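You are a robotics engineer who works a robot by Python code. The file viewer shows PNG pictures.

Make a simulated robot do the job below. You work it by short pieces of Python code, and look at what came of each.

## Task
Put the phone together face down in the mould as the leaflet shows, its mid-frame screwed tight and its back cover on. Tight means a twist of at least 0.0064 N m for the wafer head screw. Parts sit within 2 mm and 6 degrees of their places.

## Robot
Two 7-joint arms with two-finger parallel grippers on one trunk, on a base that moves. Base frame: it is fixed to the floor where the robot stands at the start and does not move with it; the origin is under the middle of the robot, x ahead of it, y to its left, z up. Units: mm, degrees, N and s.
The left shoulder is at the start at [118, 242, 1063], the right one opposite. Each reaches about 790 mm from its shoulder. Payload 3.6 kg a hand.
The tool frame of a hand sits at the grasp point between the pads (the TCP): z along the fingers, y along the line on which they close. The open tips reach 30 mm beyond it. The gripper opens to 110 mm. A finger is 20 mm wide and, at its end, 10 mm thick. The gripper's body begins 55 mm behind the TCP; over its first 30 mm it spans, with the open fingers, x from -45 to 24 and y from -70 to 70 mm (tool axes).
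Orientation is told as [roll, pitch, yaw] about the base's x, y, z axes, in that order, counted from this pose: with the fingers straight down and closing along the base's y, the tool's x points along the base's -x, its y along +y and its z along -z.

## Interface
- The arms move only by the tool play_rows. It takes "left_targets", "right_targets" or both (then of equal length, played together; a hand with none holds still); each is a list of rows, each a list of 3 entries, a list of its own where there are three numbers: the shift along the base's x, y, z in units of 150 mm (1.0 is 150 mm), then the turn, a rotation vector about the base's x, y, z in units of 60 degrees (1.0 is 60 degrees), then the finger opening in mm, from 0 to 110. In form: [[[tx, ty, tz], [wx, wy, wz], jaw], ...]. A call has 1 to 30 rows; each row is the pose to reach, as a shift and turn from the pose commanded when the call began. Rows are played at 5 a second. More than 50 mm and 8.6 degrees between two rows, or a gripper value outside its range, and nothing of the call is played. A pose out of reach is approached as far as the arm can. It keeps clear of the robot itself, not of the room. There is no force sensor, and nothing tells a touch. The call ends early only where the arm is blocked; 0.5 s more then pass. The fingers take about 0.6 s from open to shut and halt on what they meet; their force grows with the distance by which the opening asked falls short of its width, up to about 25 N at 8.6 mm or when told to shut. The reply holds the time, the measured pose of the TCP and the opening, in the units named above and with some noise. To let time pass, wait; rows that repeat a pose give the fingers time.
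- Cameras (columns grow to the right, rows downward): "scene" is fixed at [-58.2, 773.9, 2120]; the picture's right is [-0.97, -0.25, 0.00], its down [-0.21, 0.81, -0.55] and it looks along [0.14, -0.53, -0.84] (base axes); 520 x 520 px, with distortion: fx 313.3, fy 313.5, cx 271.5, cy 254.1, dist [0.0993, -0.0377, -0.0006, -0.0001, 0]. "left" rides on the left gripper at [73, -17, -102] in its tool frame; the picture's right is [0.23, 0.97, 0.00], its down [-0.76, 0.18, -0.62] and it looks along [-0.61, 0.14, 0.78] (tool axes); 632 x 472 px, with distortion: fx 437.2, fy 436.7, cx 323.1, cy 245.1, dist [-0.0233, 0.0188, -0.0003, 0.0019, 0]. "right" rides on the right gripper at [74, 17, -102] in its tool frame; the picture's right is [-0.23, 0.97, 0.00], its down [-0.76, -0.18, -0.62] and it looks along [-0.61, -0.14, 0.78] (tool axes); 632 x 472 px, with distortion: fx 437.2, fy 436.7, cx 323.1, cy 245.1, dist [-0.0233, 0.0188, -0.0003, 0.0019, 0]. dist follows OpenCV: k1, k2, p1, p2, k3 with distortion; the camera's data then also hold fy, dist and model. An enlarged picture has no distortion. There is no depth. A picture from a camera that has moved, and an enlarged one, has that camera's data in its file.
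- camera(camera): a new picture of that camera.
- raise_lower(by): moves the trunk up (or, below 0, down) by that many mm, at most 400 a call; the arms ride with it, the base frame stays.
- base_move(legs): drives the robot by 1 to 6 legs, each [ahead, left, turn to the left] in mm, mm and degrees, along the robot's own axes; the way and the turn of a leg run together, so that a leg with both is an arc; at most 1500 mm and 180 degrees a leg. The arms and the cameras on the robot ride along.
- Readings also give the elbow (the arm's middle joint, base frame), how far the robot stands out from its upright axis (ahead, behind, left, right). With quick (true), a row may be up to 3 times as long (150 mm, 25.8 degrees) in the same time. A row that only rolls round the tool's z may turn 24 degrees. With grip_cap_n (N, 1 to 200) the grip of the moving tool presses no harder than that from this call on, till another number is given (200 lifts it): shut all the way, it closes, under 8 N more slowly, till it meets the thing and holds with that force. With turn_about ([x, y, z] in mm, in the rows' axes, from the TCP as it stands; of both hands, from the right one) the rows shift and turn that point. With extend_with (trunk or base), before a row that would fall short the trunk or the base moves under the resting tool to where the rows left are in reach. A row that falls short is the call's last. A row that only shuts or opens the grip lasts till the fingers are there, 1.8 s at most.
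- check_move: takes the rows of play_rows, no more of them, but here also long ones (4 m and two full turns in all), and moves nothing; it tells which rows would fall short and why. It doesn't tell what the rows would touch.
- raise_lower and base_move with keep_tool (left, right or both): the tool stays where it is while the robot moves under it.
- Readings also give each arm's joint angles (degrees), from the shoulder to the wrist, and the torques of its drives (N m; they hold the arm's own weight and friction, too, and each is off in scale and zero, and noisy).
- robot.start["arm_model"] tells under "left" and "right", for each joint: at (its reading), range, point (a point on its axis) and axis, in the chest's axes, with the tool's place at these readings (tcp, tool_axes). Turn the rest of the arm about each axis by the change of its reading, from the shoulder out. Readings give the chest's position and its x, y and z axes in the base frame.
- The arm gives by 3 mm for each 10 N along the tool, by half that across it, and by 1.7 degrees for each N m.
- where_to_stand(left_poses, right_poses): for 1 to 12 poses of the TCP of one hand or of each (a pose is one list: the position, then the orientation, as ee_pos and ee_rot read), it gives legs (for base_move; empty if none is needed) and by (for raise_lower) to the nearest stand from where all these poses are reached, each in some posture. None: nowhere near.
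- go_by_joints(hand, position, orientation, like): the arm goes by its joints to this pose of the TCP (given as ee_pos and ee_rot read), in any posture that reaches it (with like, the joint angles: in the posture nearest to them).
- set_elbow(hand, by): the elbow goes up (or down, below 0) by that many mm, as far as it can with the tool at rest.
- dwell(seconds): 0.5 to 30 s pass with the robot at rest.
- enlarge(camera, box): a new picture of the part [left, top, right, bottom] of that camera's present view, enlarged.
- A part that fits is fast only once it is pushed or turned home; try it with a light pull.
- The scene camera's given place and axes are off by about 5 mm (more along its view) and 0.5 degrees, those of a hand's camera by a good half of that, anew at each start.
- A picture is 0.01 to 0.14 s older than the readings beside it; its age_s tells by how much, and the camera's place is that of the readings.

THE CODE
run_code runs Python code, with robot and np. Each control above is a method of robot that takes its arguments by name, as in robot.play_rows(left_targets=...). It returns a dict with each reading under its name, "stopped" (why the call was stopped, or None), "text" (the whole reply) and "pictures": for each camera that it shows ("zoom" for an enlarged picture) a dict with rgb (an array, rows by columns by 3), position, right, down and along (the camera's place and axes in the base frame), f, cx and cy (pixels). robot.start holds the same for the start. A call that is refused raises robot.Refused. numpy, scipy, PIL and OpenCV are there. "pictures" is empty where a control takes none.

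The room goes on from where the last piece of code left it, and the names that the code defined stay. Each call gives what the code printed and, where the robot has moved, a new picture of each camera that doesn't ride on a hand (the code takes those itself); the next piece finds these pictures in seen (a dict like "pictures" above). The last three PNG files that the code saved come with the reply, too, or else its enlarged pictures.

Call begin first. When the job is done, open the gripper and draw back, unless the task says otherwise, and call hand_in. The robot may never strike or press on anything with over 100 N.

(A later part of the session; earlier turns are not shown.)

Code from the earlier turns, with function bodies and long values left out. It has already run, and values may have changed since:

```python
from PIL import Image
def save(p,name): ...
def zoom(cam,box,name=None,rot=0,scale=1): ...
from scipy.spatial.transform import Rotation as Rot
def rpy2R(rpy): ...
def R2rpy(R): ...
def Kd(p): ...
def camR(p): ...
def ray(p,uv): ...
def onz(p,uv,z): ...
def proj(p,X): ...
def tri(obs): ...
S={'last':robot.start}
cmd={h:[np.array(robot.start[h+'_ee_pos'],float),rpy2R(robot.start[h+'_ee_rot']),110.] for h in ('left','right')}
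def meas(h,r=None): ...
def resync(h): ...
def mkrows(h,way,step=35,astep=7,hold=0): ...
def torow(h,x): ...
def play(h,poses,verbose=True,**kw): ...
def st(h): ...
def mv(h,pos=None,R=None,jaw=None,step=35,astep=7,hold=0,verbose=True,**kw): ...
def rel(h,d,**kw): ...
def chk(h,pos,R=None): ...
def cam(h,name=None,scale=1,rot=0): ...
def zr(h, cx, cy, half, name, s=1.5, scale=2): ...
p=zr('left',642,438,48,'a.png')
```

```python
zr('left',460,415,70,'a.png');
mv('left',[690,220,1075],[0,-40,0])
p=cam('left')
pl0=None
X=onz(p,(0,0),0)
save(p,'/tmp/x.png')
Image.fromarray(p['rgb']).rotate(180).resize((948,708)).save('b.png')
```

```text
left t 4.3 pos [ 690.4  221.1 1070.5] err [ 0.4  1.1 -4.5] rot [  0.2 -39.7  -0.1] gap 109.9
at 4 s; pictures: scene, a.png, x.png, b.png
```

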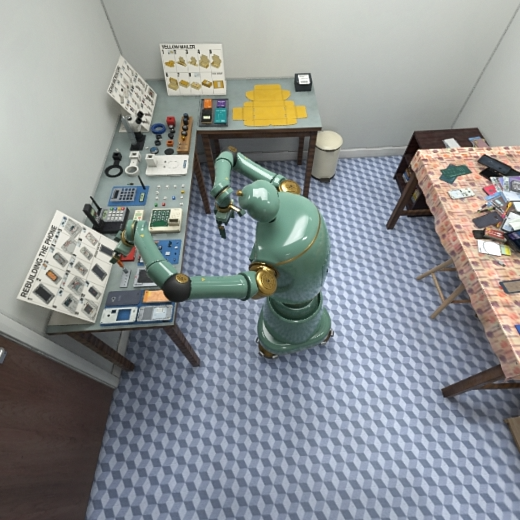

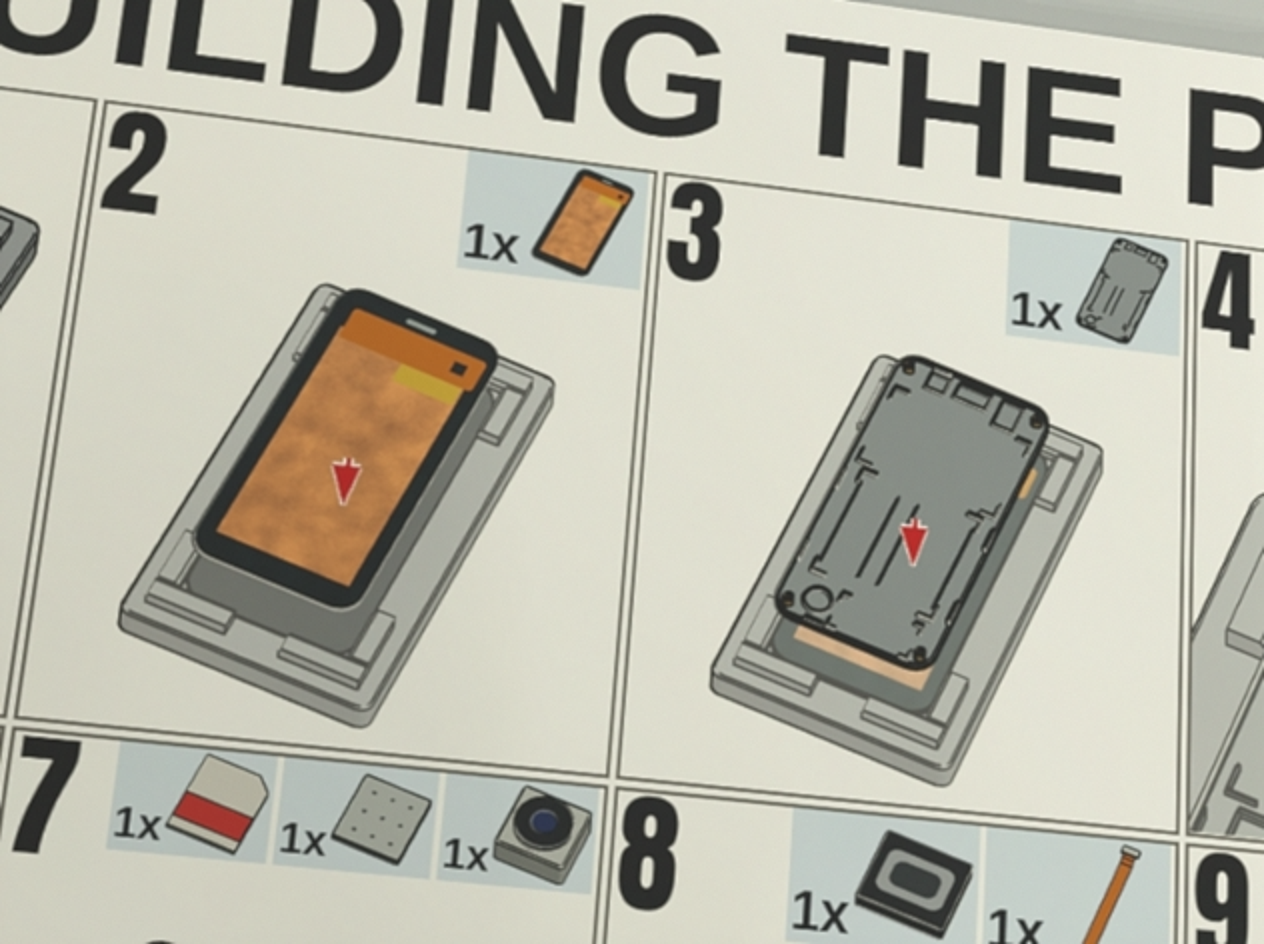

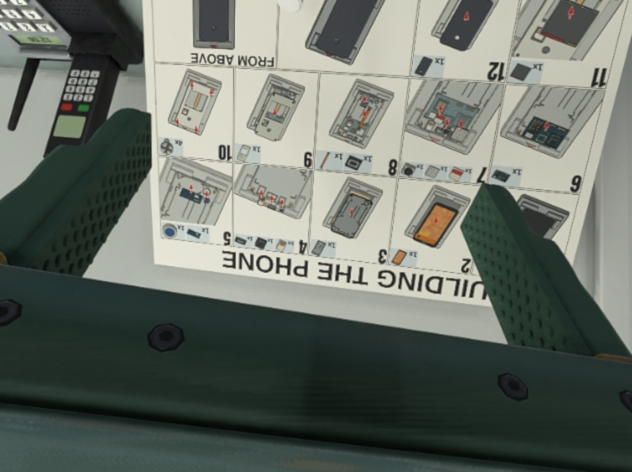

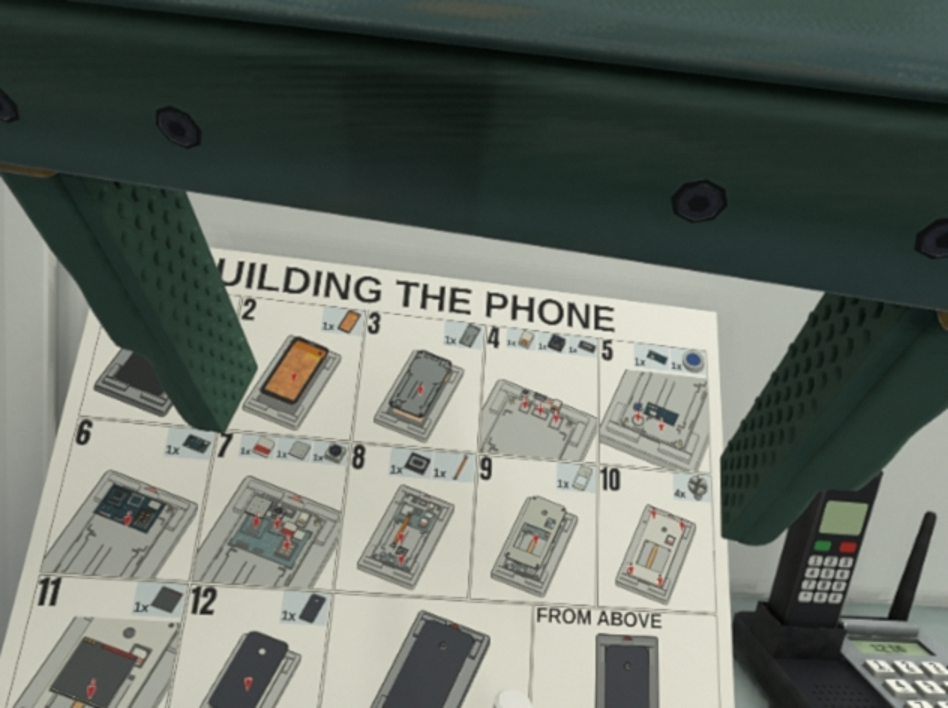

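```python
zr('left',655,408,46,'a.png'); zr('left',160,635,72,'b.png'); zr('left',410,535,42,'c.png')
```

```text
Traceback (most recent call last):
  File "code9", line 1, in <module>
    zr('left',655,408,46,'a.png'); zr('left',160,635,72,'b.png'); zr('left',410,535,42,'c.png')
                                   ~~^^^^^^^^^^^^^^^^^^^^^^^^^^^
  File "code6", line 2, in zr
    u=632-cx/s; v=472-cy/s; return zoom(h,[u-half,v-half,u+half,v+half],name,rot=180,scale=scale)
                                   ~~~~^^^^^^^^^^^^^^^^^^^^^^^^^^^^^^^^^^^^^^^^^^^^^^^^^^^^^^^^^^
  File "code2", line 2, in zoom
    r=robot.enlarge(camera=cam,box=[int(b) for b in box]); p=r['pictures']['zoom']
Refused: -23 is not a number from 0 to 472
at 4 s; pictures: a.png
```

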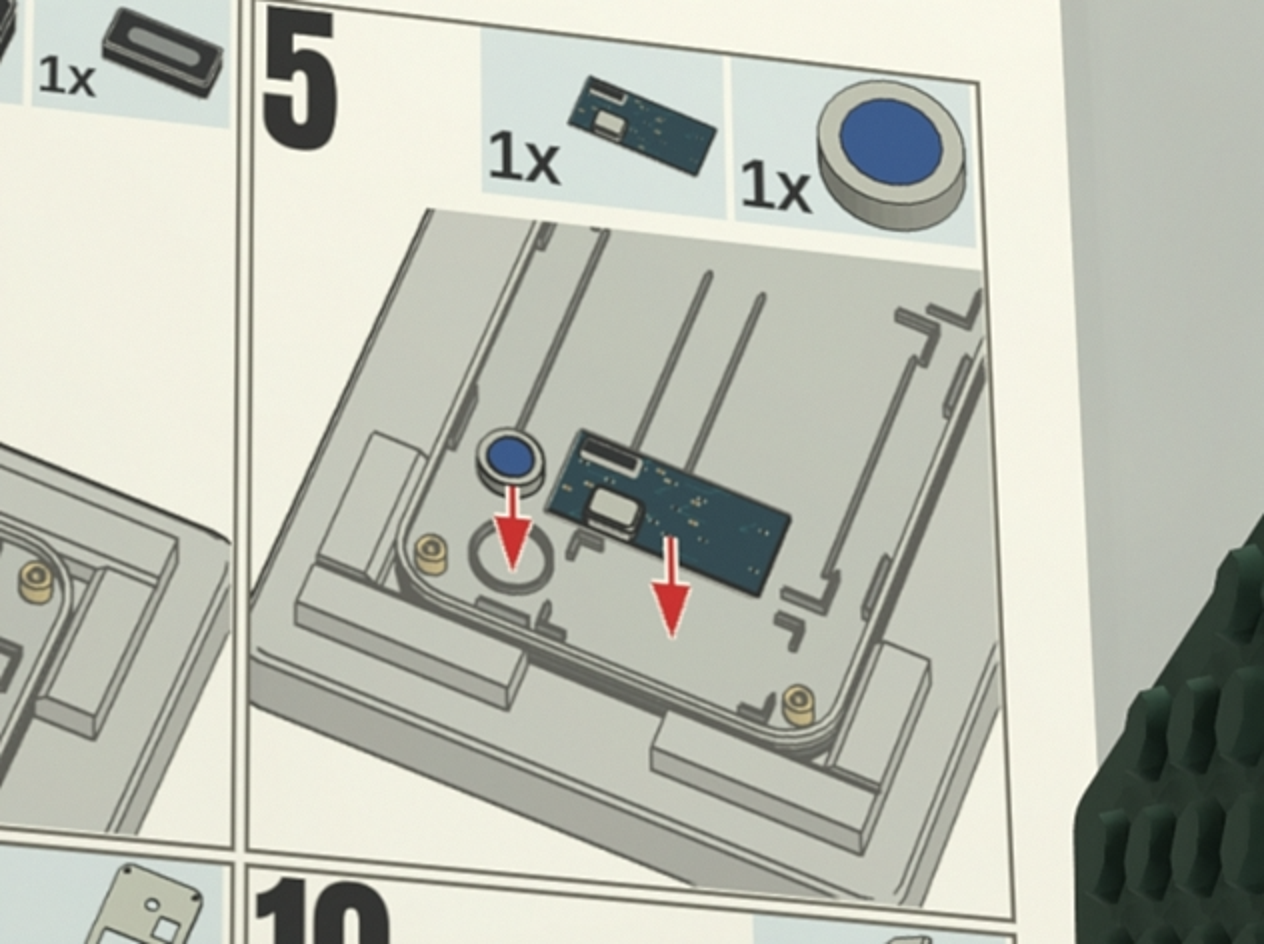

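```python
def viewpose(target,dist,yaw=0,pitch=25,h='left',uv=(323,150)):
    R=rpy2R([0,pitch,yaw]); c=np.array([73,-17 if h=='left' else 17,-102.])
    s=1 if h=='left' else -1
    Rc=np.array([[0.2286*s,0.9736,0],[-0.76,0.18*s,-0.6245],[-0.6085,0.1408*s,0.781]]).T
    d=Rc@np.array([(uv[0]-323)/437,(uv[1]-245)/437,1]); d/=np.linalg.norm(d)
    return np.array(target)-R@(c+d*dist),R
P,R=viewpose([640,80,762],300,0,20); print(P); chk('left',P,R)
mv('left',[620,180,1030],[0,0,0])
mv('left',P,R,hold=2)
p1=cam('left','a.png',2,180)
```

```text
[643.52  67.2  938.17]
left hand would fall short: row 1 (row 1: joint 2 at its end (1 is at the shoulder); short by 177.0 mm and 51.0 degrees; the last pose is in reach with the trunk moved by -50.0 mm; with extend_with the robot looks for a place from which the rows are in reach)
left t 5.3 pos [ 657.8  200.9 1050.9] err [37.8 20.9 20.9] rot [ -0.2 -22.1   0. ] gap 109.9
left t 5.7 pos [ 658.3  200.9 1051.5] err [ 14.78 133.7  113.33] rot [ -0.1 -22.1   0. ] gap 109.9
at 6 s; pictures: scene, a.png
```

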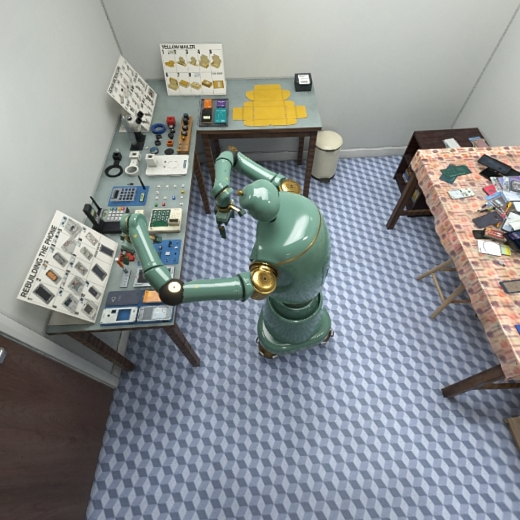

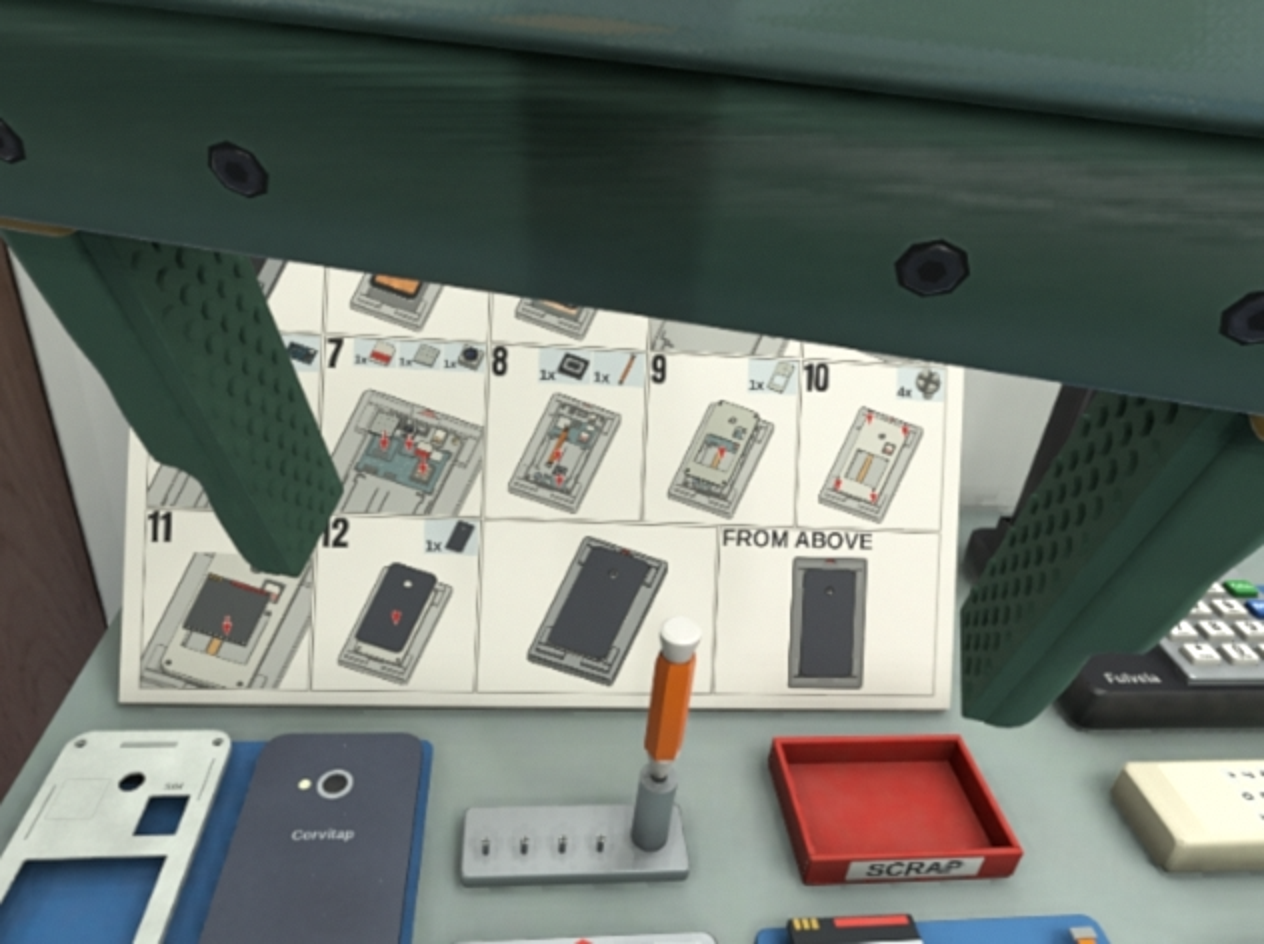

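```python
print(S['last']['text']); print(S['last'].keys())
resync('left')
zr('left',300,600,80,'a.png',s=2); zr('left',600,840,60,'b.png',s=2); zr('left',670,720,70,'c.png',s=2)
```

```text
time: 5.7
left_ee_pos: [658.3, 200.9, 1051.5]
left_ee_rot: [-0.1, -22.1, 0.0]
left_finger_gap: 109.9
left_joint angles: [-54.5, 146.7, 89.2, 79.3, 122.1, -105.9, 79.5]
left_joint torques: [15.53, 0.43, 6.61, -1.61, -0.24, 0.16, -0.04]
left_elbow: [376.9, 388.3, 1156.3]
left hand out of reach, approached as far as the arm can: row 1 (row 1: joint 2 at its end (1 is at the shoulder); short by 29.0 mm and 4.0 degrees)
right_ee_pos: [347.3, -37.3, 1023.2]
right_ee_rot: [-0.1, 0.0, 0.0]
right_finger_gap: 109.9
right_joint angles: [120.7, 18.3, -72.6, 122.3, -109.6, 124.9, -115.4]
right_joint torques: [11.16, 0.72, 5.86, -2.22, -0.12, -0.07, 0.14]
right_elbow: [410.1, -310.6, 1149.8]
left joints allow a turn about the tool's z of: [250.0, -90.0]
trunk travel left (down, up): [-182.0, 581.0]
robot x, y, heading: [0.6, 0.4, 0.1]
stands out: [680.0, 270.0, 455.0, 379.0]
chest position: [98.9, 0.7, 1068.1]
chest axes: [[0.9621, 0.0, -0.2726], [0.0, 1.0, 0.0], [0.2726, 0.0, 0.9621]]
dict_keys(['stopped', 'text', 'time', 'left_ee_pos', 'left_ee_rot', 'left_finger_gap', 'left_joint angles', 'left_joint torques', 'left_elbow', 'left hand out of reach, approached as far as the arm can', 'right_ee_pos', 'right_ee_rot', 'right_finger_gap', 'right_joint angles', 'right_joint torques', 'right_elbow', "left joints allow a turn about the tool's z of", 'trunk travel left (down, up)', 'robot x, y, heading', 'stands out', 'chest position', 'chest axes', 'pictures'])
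Traceback (most recent call last):
  File "code11", line 3, in <module>
    zr('left',300,600,80,'a.png',s=2); zr('left',600,840,60,'b.png',s=2); zr('left',670,720,70,'c.png',s=2)
                                       ~~^^^^^^^^^^^^^^^^^^^^^^^^^^^^^^^
  File "code6", line 2, in zr
    u=632-cx/s; v=472-cy/s; return zoom(h,[u-half,v-half,u+half,v+half],name,rot=180,scale=scale)
                                   ~~~~^^^^^^^^^^^^^^^^^^^^^^^^^^^^^^^^^^^^^^^^^^^^^^^^^^^^^^^^^^
  File "code2", line 2, in zoom
    r=robot.enlarge(camera=cam,box=[int(b) for b in box]); p=r['pictures']['zoom']
Refused: -8 is not a number from 0 to 472
at 6 s; pictures: a.png
```

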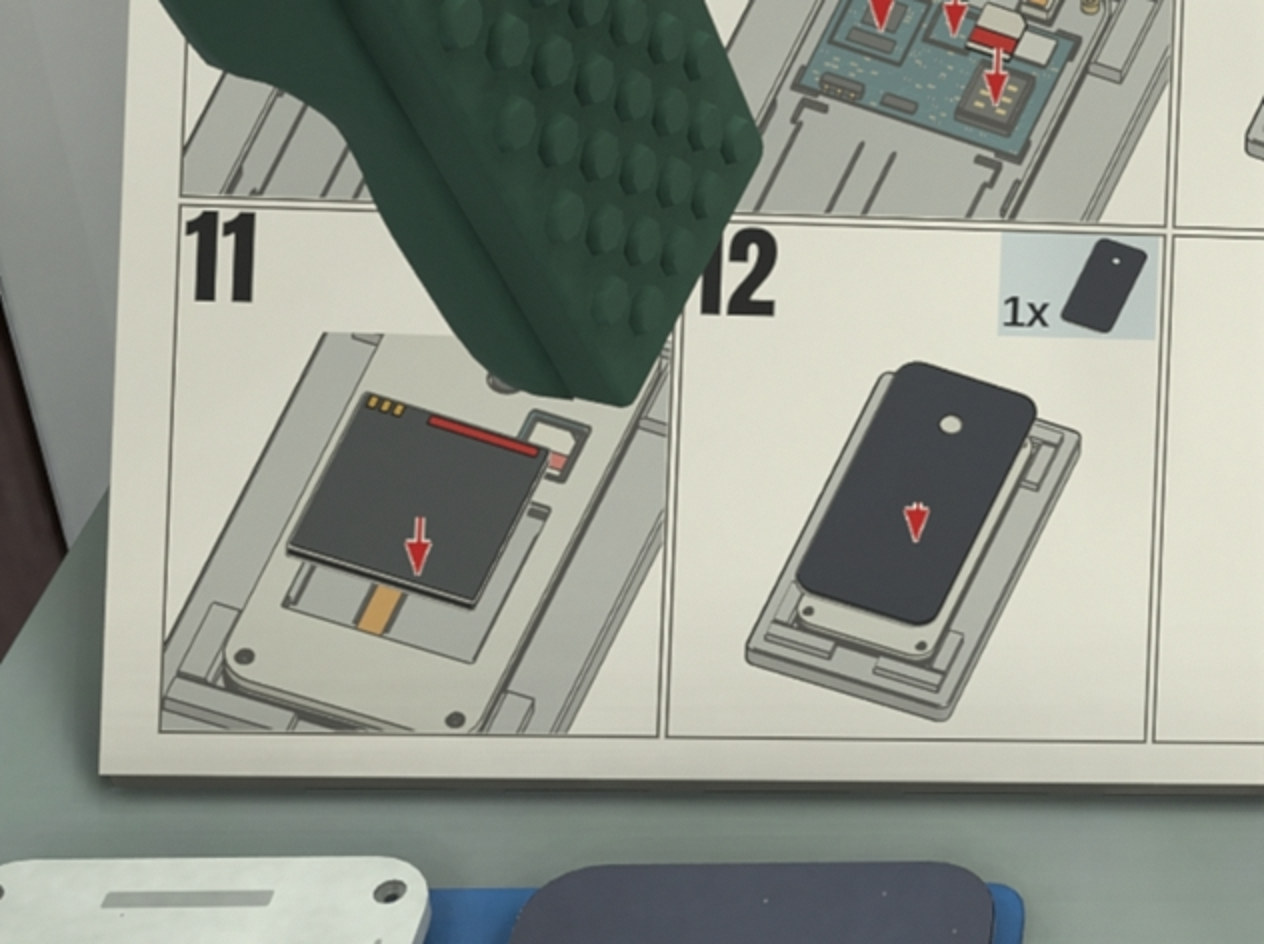

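```python
from scipy.optimize import least_squares
AM=robot.start['arm_model']
def chest(r=None):
    r=r or S['last']; return np.array(r['chest position']),np.array(r['chest axes']).T
def fk(h,q,ch=None,pts=False):
    m=AM[h]; T=np.eye(4); P=[]
    for i in range(7):
        a=np.array(m['axis'][i]);a=a/np.linalg.norm(a);p=np.array(m['point'][i])
        P.append(T[:3,:3]@p+T[:3,3])
        Ri=Rot.from_rotvec(a*np.radians(q[i]-m['at'][i])).as_matrix(); Ti=np.eye(4);Ti[:3,:3]=Ri;Ti[:3,3]=p-Ri@p; T=T@Ti
    c,C=ch or chest()
    pos=C@(T[:3,:3]@np.array(m['tcp'])+T[:3,3])+c; R=C@T[:3,:3]@np.array(m['tool_axes']).T
    if pts: return pos,R,[C@x+c for x in P]
    return pos,R
pos,R,P=fk('left',S['last']['left_joint angles'],pts=True); print(pos,R2rpy(R),np.array(P))
print([np.linalg.norm(P[i+1]-P[i]) for i in range(6)],np.linalg.norm(P[6]-pos))
def iks(h,pos,R,ch=None,n=30,seed=0):
    rg=np.array(AM[h]['range']); rs=np.random.RandomState(seed); out=[]
    for k in range(n):
        q0=rg[:,0]+(rg[:,1]-rg[:,0])*rs.uniform(.1,.9,7)
        def f(q):
            p,Rr=fk(h,q,ch); return np.r_[p-pos,200*Rot.from_matrix(Rr@R.T).as_rotvec(),0.3*((q-rg.mean(1))/(rg[:,1]-rg[:,0])*2)**3]
        s=least_squares(f,q0,bounds=(rg[:,0],rg[:,1]),max_nfev=80)
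        if np.linalg.norm(s.fun[:6])<1:
            if not any(np.abs(s.x-o).max()<25 for o in out): out.append(s.x)
    return out
for h,tp in (('left',[520,60,800]),('right',[520,-60,800])):
  for q in iks(h,np.array(tp),rpy2R([0,0,0]),n=16):
    print(h,q.round(0),fk(h,q,pts=True)[2][3].round(0))
pz=zoom('scene',[90,225,200,335])
for uv in [(213,245),(172,220),(56,470),(222,470),(408,82),(250,80),(180,130),(135,90),(0,460)]: print(uv,onz(pz,uv,762))
```

```text
[ 658.91  201.63 1050.79] [ -0.14 -22.09  -0.09] [[ 117.52  174.2  1063.03]
 [ 117.52  242.3  1063.04]
 [ 191.12  293.64 1089.39]
 [ 378.15  389.11 1155.96]
 [ 458.56  343.09 1183.54]
 [ 587.5   202.2  1226.87]
 [ 608.17  202.09 1175.89]]
[np.float64(68.09999999996995), np.float64(93.5268789764158), np.float64(220.28698955206087), np.float64(96.66373784418573), np.float64(195.8440001417268), np.float64(55.0114543961153)] 134.9945451174527
left [ 108.   20. -106.   95. -115.   89. -131.] [ 421.  321. 1067.]
left [  79.   18.  -68.   95.  112. -130.  116.] [394. 314. 934.]
left [  97.   21.  -92.   95.  114. -104.  107.] [ 415.  328. 1015.]
left [ 64.  10. -49.  95. 152. 164. 164.] [364. 274. 872.]
right [ 108.   20. -106.   95. -115.   89. -131.] [ 421. -321. 1066.]
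right [  80.   19.  -70.   95.  112. -128.  115.] [ 396. -316.  940.]
right [ 65.  10. -49.  95. 152. 164. 164.] [ 364. -273.  872.]
(213, 245) [767.46 206.49 762.  ]
(172, 220) [823.15 189.88 762.  ]
(56, 470) [796.66 464.78 762.  ]
(222, 470) [644.33 425.95 762.  ]
(408, 82) [655.12 -35.4  762.  ]
(250, 80) [826.51   5.48 762.  ]
(180, 130) [869.69  85.26 762.  ]
(135, 90) [943.68  49.35 762.  ]
(0, 460) [853.48 469.03 762.  ]
at 6 s; pictures: 035_zoom.png
```

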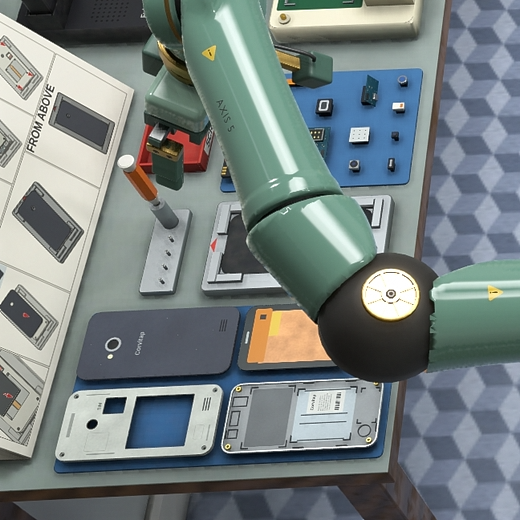

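```python
def play(h,poses,verbose=True,**kw):
    S['stop']=False
    while poses:
        ch,poses=poses[:30],poses[30:]
        r=robot.play_rows(**{h+'_targets':[torow(h,x) for x in ch]},**kw); S['last']=r
        cmd[h]=[ch[-1][0].copy(),ch[-1][1].copy(),ch[-1][2]]
        odd=[k for k in r if 'reach' in k or 'block' in k or 'short' in k]
        if r['stopped'] or odd:
            print('STOPPED',r['stopped'],[(k,r[k]) for k in odd]); resync(h); S['stop']=True; st(h)
            raise RuntimeError('stopped')
    if verbose: st(h)
    return r
mv('left',[560,300,1060],[0,-15,0])
mv('left',[380,300,1050],[0,0,0])
r=robot.go_by_joints(hand='left',position=[380,250,1050],orientation=[0,0,0],like=[120,20,-85,120,-112,110,-120]); S['last']=r; print(r['text']); resync('left')
```

```text
left t 7.1 pos [ 562.   302.7 1062. ] err [2.  2.7 2. ] rot [ -0.1 -15.   -0.3] gap 109.9
left t 8.7 pos [ 381.2  300.9 1050.4] err [1.2 0.9 0.4] rot [0.1 0.  0.2] gap 109.9
time: 15.0
left_ee_pos: [378.3, 250.4, 1050.7]
left_ee_rot: [-0.1, 0.2, -0.2]
left_finger_gap: 109.9
left_joint angles: [134.4, 61.6, -85.2, 128.1, -107.7, 131.7, -157.1]
left_joint torques: [9.04, -3.41, 5.5, -3.35, 0.16, 0.11, -0.02]
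left_elbow: [264.0, 504.0, 1152.6]
right_ee_pos: [347.6, -37.2, 1023.0]
right_ee_rot: [-0.1, 0.0, 0.0]
right_finger_gap: 109.9
right_joint angles: [119.9, 18.4, -73.1, 122.5, -110.1, 124.4, -115.3]
right_joint torques: [11.34, 0.82, 5.98, -2.24, -0.06, -0.03, 0.12]
right_elbow: [406.7, -315.0, 1150.5]
trunk travel left (down, up): [-187.0, 576.0]
robot x, y, heading: [0.6, 0.4, 0.1]
stands out: [480.0, 270.0, 566.0, 380.0]
chest position: [97.9, -1.2, 1074.3]
chest axes: [[0.9635, 0.0, -0.2677], [0.0, 1.0, -0.0001], [0.2677, 0.0001, 0.9635]]
at 15 s; pictures: scene
```

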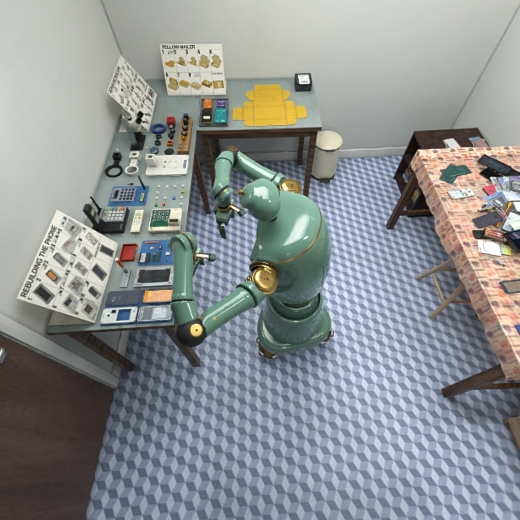

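```python
pz=zoom('scene',[90,225,200,335],'a.png',scale=2)
a,b=onz(pz,(388,472),760),onz(pz,(447,20),760); print(a,b,np.degrees(np.arctan2(*(b-a)[[1,0]]))+90)
r=robot.base_move(legs=[[0,0,16],[170,0,0]]); S['last']=r; print(r['text']); resync('left'); resync('right')
```

```text
[492.   388.38 760.  ] [ 647.97 -128.32  760.  ] 16.796084772515314
time: 18.9
left_ee_pos: [457.5, 386.1, 1050.9]
left_ee_rot: [-0.1, 0.2, 15.4]
left_finger_gap: 109.9
left_joint angles: [134.4, 61.6, -85.1, 128.1, -107.7, 131.7, -157.1]
left_joint torques: [8.35, -2.8, 5.23, -3.22, 0.06, -0.09, 0.02]
left_elbow: [281.2, 600.0, 1155.5]
right_ee_pos: [502.6, 99.3, 1024.0]
right_ee_rot: [0.0, 0.0, 15.5]
right_finger_gap: 109.9
right_joint angles: [119.9, 18.4, -73.1, 122.5, -110.0, 124.4, -115.3]
right_joint torques: [11.09, 0.72, 5.85, -2.12, -0.13, -0.08, 0.14]
right_elbow: [637.6, -150.7, 1153.7]
trunk travel left (down, up): [-187.0, 576.0]
robot x, y, heading: [156.3, 40.6, 15.5]
stands out: [479.0, 324.0, 565.0, 380.0]
chest position: [252.0, 70.6, 1074.0]
chest axes: [[0.9288, 0.2566, -0.2672], [-0.2663, 0.9639, -0.0001], [0.2575, 0.0713, 0.9636]]
at 19 s; pictures: scene, a.png
```

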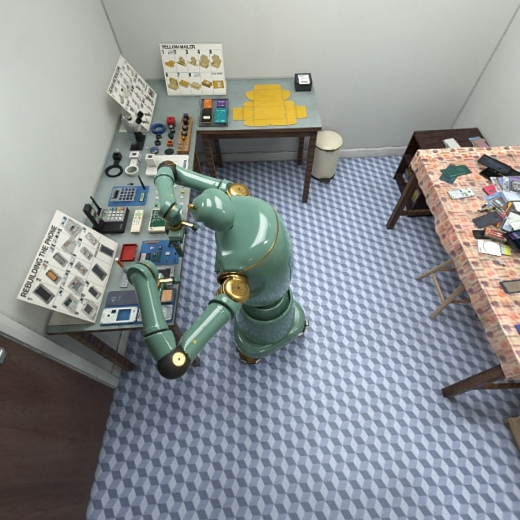

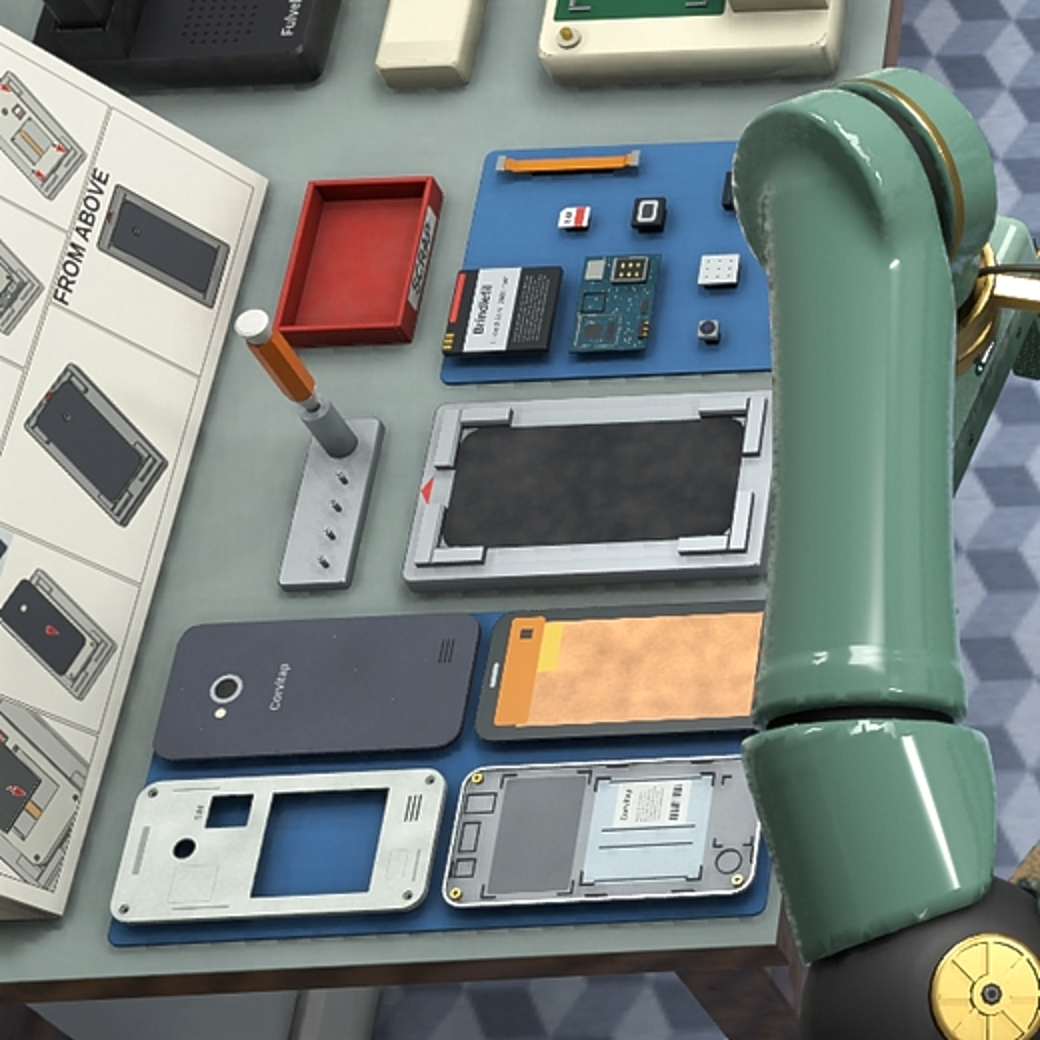

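```python
TH=17.
def Rw(yaw=0,pitch=0,roll=0): return rpy2R([roll,pitch,yaw+TH])
P,R=viewpose([690,50,765],280,TH,15,'right'); print(P); chk('right',P,R)
mv('right',P,R,hold=2)
print(S['last']['text'])
ps=[]
for i in range(6):
    r=robot.camera(camera='right'); ps.append(r['pictures']['right']['position']); 
print(r.keys(), np.array(ps))
for i in range(5):
    r=robot.dwell(seconds=0.5); print(r['time'],r['right_ee_pos'],r['right_ee_rot'],r['left_ee_pos'],r['chest position'])
p1=cam('right','a.png',2,180)
```

```text
[679.07  57.97 921.26]
every row is in reach
right t 21.2 pos [677.1  59.  923.1] err [-1.97  1.03  1.84] rot [-0.1 15.  16.6] gap 109.9
time: 21.2
left_ee_pos: [457.9, 386.2, 1050.6]
left_ee_rot: [-0.1, 0.2, 15.4]
left_finger_gap: 109.9
left_joint angles: [134.4, 61.6, -85.1, 128.1, -107.7, 131.7, -157.1]
left_joint torques: [8.59, -3.22, 5.37, -3.36, 0.08, 0.02, 0.01]
left_elbow: [281.2, 600.0, 1155.5]
right_ee_pos: [677.1, 59.0, 923.1]
right_ee_rot: [-0.1, 15.0, 16.6]
right_finger_gap: 109.9
right_joint angles: [113.1, 29.3, -93.6, 93.5, -110.5, 119.2, -157.0]
right_joint torques: [15.31, -0.42, 7.08, -0.62, 0.15, 0.22, 0.15]
right_elbow: [643.7, -203.7, 1105.2]
right joints allow a turn about the tool's z of: [350.0, -10.0]
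trunk travel left (down, up): [-187.0, 576.0]
robot x, y, heading: [156.2, 40.5, 15.5]
stands out: [606.0, 324.0, 566.0, 434.0]
chest position: [252.3, 70.7, 1073.9]
chest axes: [[0.9287, 0.2566, -0.2678], [-0.2663, 0.9639, -0.0001], [0.2581, 0.0714, 0.9635]]
dict_keys(['stopped', 'text', 'taken', 'pictures']) [[ 630.3   61.  1041.2]
 [ 630.3   61.  1041.2]
 [ 630.3   61.  1041.2]
 [ 630.3   61.  1041.2]
 [ 630.3   61.  1041.2]
 [ 630.3   61.  1041.2]]
21.7 [677.0, 59.0, 923.2] [-0.1, 15.0, 16.6] [457.8, 386.2, 1050.6] [252.3, 70.7, 1073.9]
22.2 [677.0, 59.0, 923.1] [-0.1, 15.0, 16.6] [457.8, 386.2, 1050.6] [252.3, 70.7, 1073.9]
22.7 [677.0, 59.0, 923.1] [-0.1, 15.0, 16.6] [457.8, 386.2, 1050.6] [252.3, 70.7, 1073.9]
23.2 [677.0, 59.0, 923.1] [-0.1, 15.0, 16.6] [457.8, 386.2, 1050.6] [252.3, 70.7, 1073.9]
23.8 [677.0, 59.0, 923.1] [-0.1, 15.0, 16.6] [457.8, 386.2, 1050.6] [252.3, 70.7, 1073.9]
at 24 s; pictures: scene, a.png
```

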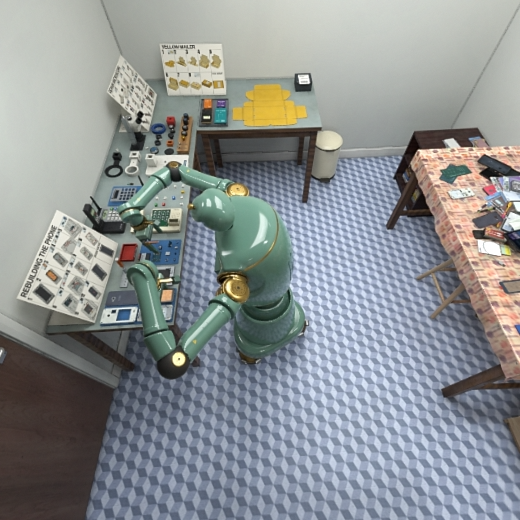

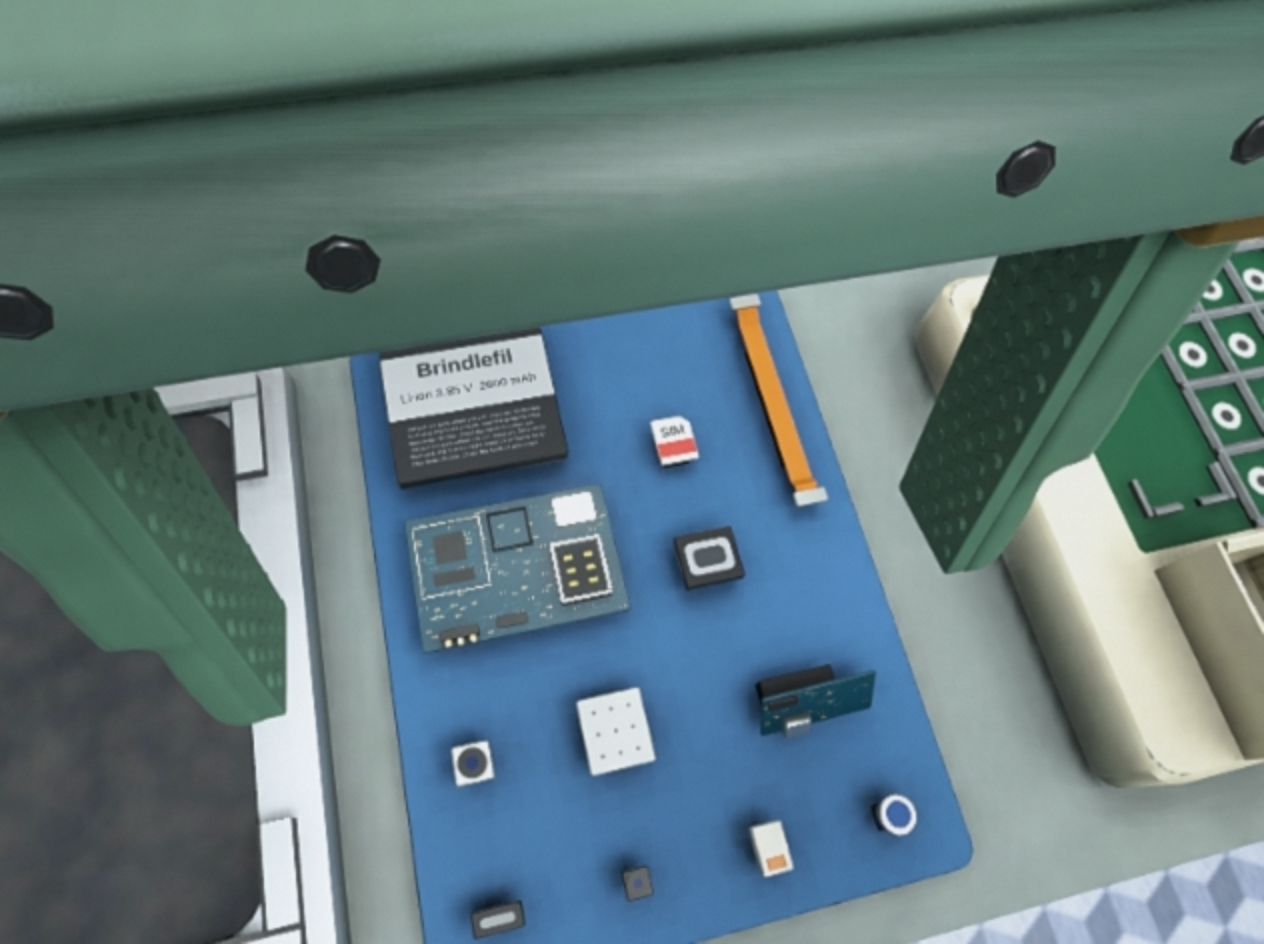

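```python
def settle(t=0.5):
    S['last']=robot.dwell(seconds=t); return S['last']
def shot(h,box=None):
    p=robot.camera(camera=h)['pictures'][h] if box is None else robot.enlarge(camera=h,box=[int(round(b)) for b in box])['pictures']['zoom']
    p=dict(p); p['tp'],p['tR']=meas(h); p['hand']=h; p['q']=np.array(S['last'][h+'_joint angles']); return p
VR=[]
def grab(h,L):
    settle(); L.append([shot(h),shot(h,[165,20,481,256])])
grab('right',VR)
for (tg,d,yaw,pit) in [([690,50,765],250,TH,0),([690,50,765],270,TH-30,20),([680,40,765],260,TH-60,25),([690,50,765],250,TH-90,10),([690,50,765],230,TH-90,-10),([690,40,765],240,TH-45,-10),([670,30,765],230,TH-10,-20)]:
    P,R=viewpose(tg,d,yaw,pit,'right'); print(P)
    if P[2]<860: print('low'); P[2]=860
    mv('right',P,R); grab('right',VR); print(S['last']['right_joint angles'])
def sheet(L,name,cols=3,rot=180,s=1):
    ims=[np.asarray(Image.fromarray(p['rgb']).rotate(rot)) for p in L]
    while len(ims)%cols: ims.append(np.zeros_like(ims[0]))
    im=Image.fromarray(np.vstack([np.hstack(ims[i:i+cols]) for i in range(0,len(ims),cols)]))
    if s!=1: im=im.resize((int(im.width*s),int(im.height*s)),Image.LANCZOS)
    im.save(name)
sheet([v[1] for v in VR],'a.png')
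```

```text
[653.96  47.18 886.96]
right t 25.3 pos [654.9  47.9 885.3] err [ 0.94  0.72 -1.66] rot [-0.3  0.2 17. ] gap 109.9
[107.3, 36.2, -90.9, 112.9, -123.5, 109.3, -140.1]
[698.58  58.1  911.47]
right t 27.5 pos [698.5  58.3 912.1] err [-0.08  0.2   0.63] rot [ -0.1  20.2 -13.3] gap 109.9
[105.4, 32.1, -86.1, 87.8, -109.6, 117.6, -133.5]
[700.22  33.22 900.39]
right t 29.3 pos [699.7  31.8 902. ] err [-0.52 -1.42  1.61] rot [ -0.1  25.3 -43.3] gap 109.9
[95.8, 42.4, -75.7, 95.9, -107.4, 108.2, -102.4]
[693.53  65.27 891.23]
right t 31.2 pos [693.1  68.1 891.7] err [-0.43  2.83  0.47] rot [ -0.3   9.9 -73.3] gap 109.9
[97.1, 36.2, -77.1, 103.8, -125.8, 109.8, -60.1]
[682.65  94.06 862.84]
right t 33.4 pos [683.   93.6 862.5] err [ 0.35 -0.46 -0.34] rot [  0.2  -9.8 -73.2] gap 109.9
[104.6, 21.8, -92.2, 97.1, -134.7, 119.6, -56.8]
[648.97  69.57 870.91]
right t 36.3 pos [647.7  70.2 870.2] err [-1.27  0.63 -0.71] rot [  0.1  -9.9 -28.2] gap 109.9
[109.4, 28.8, -96.3, 114.4, -132.2, 110.6, -86.5]
[609.13  28.42 853.66]
low
right t 38.5 pos [609.2  31.5 860. ] err [0.07 3.08 0.  ] rot [ -0.2 -20.    7.4] gap 109.9
[112.8, 37.0, -104.6, 136.1, -144.4, 102.7, -102.1]
at 39 s; pictures: scene, a.png
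```

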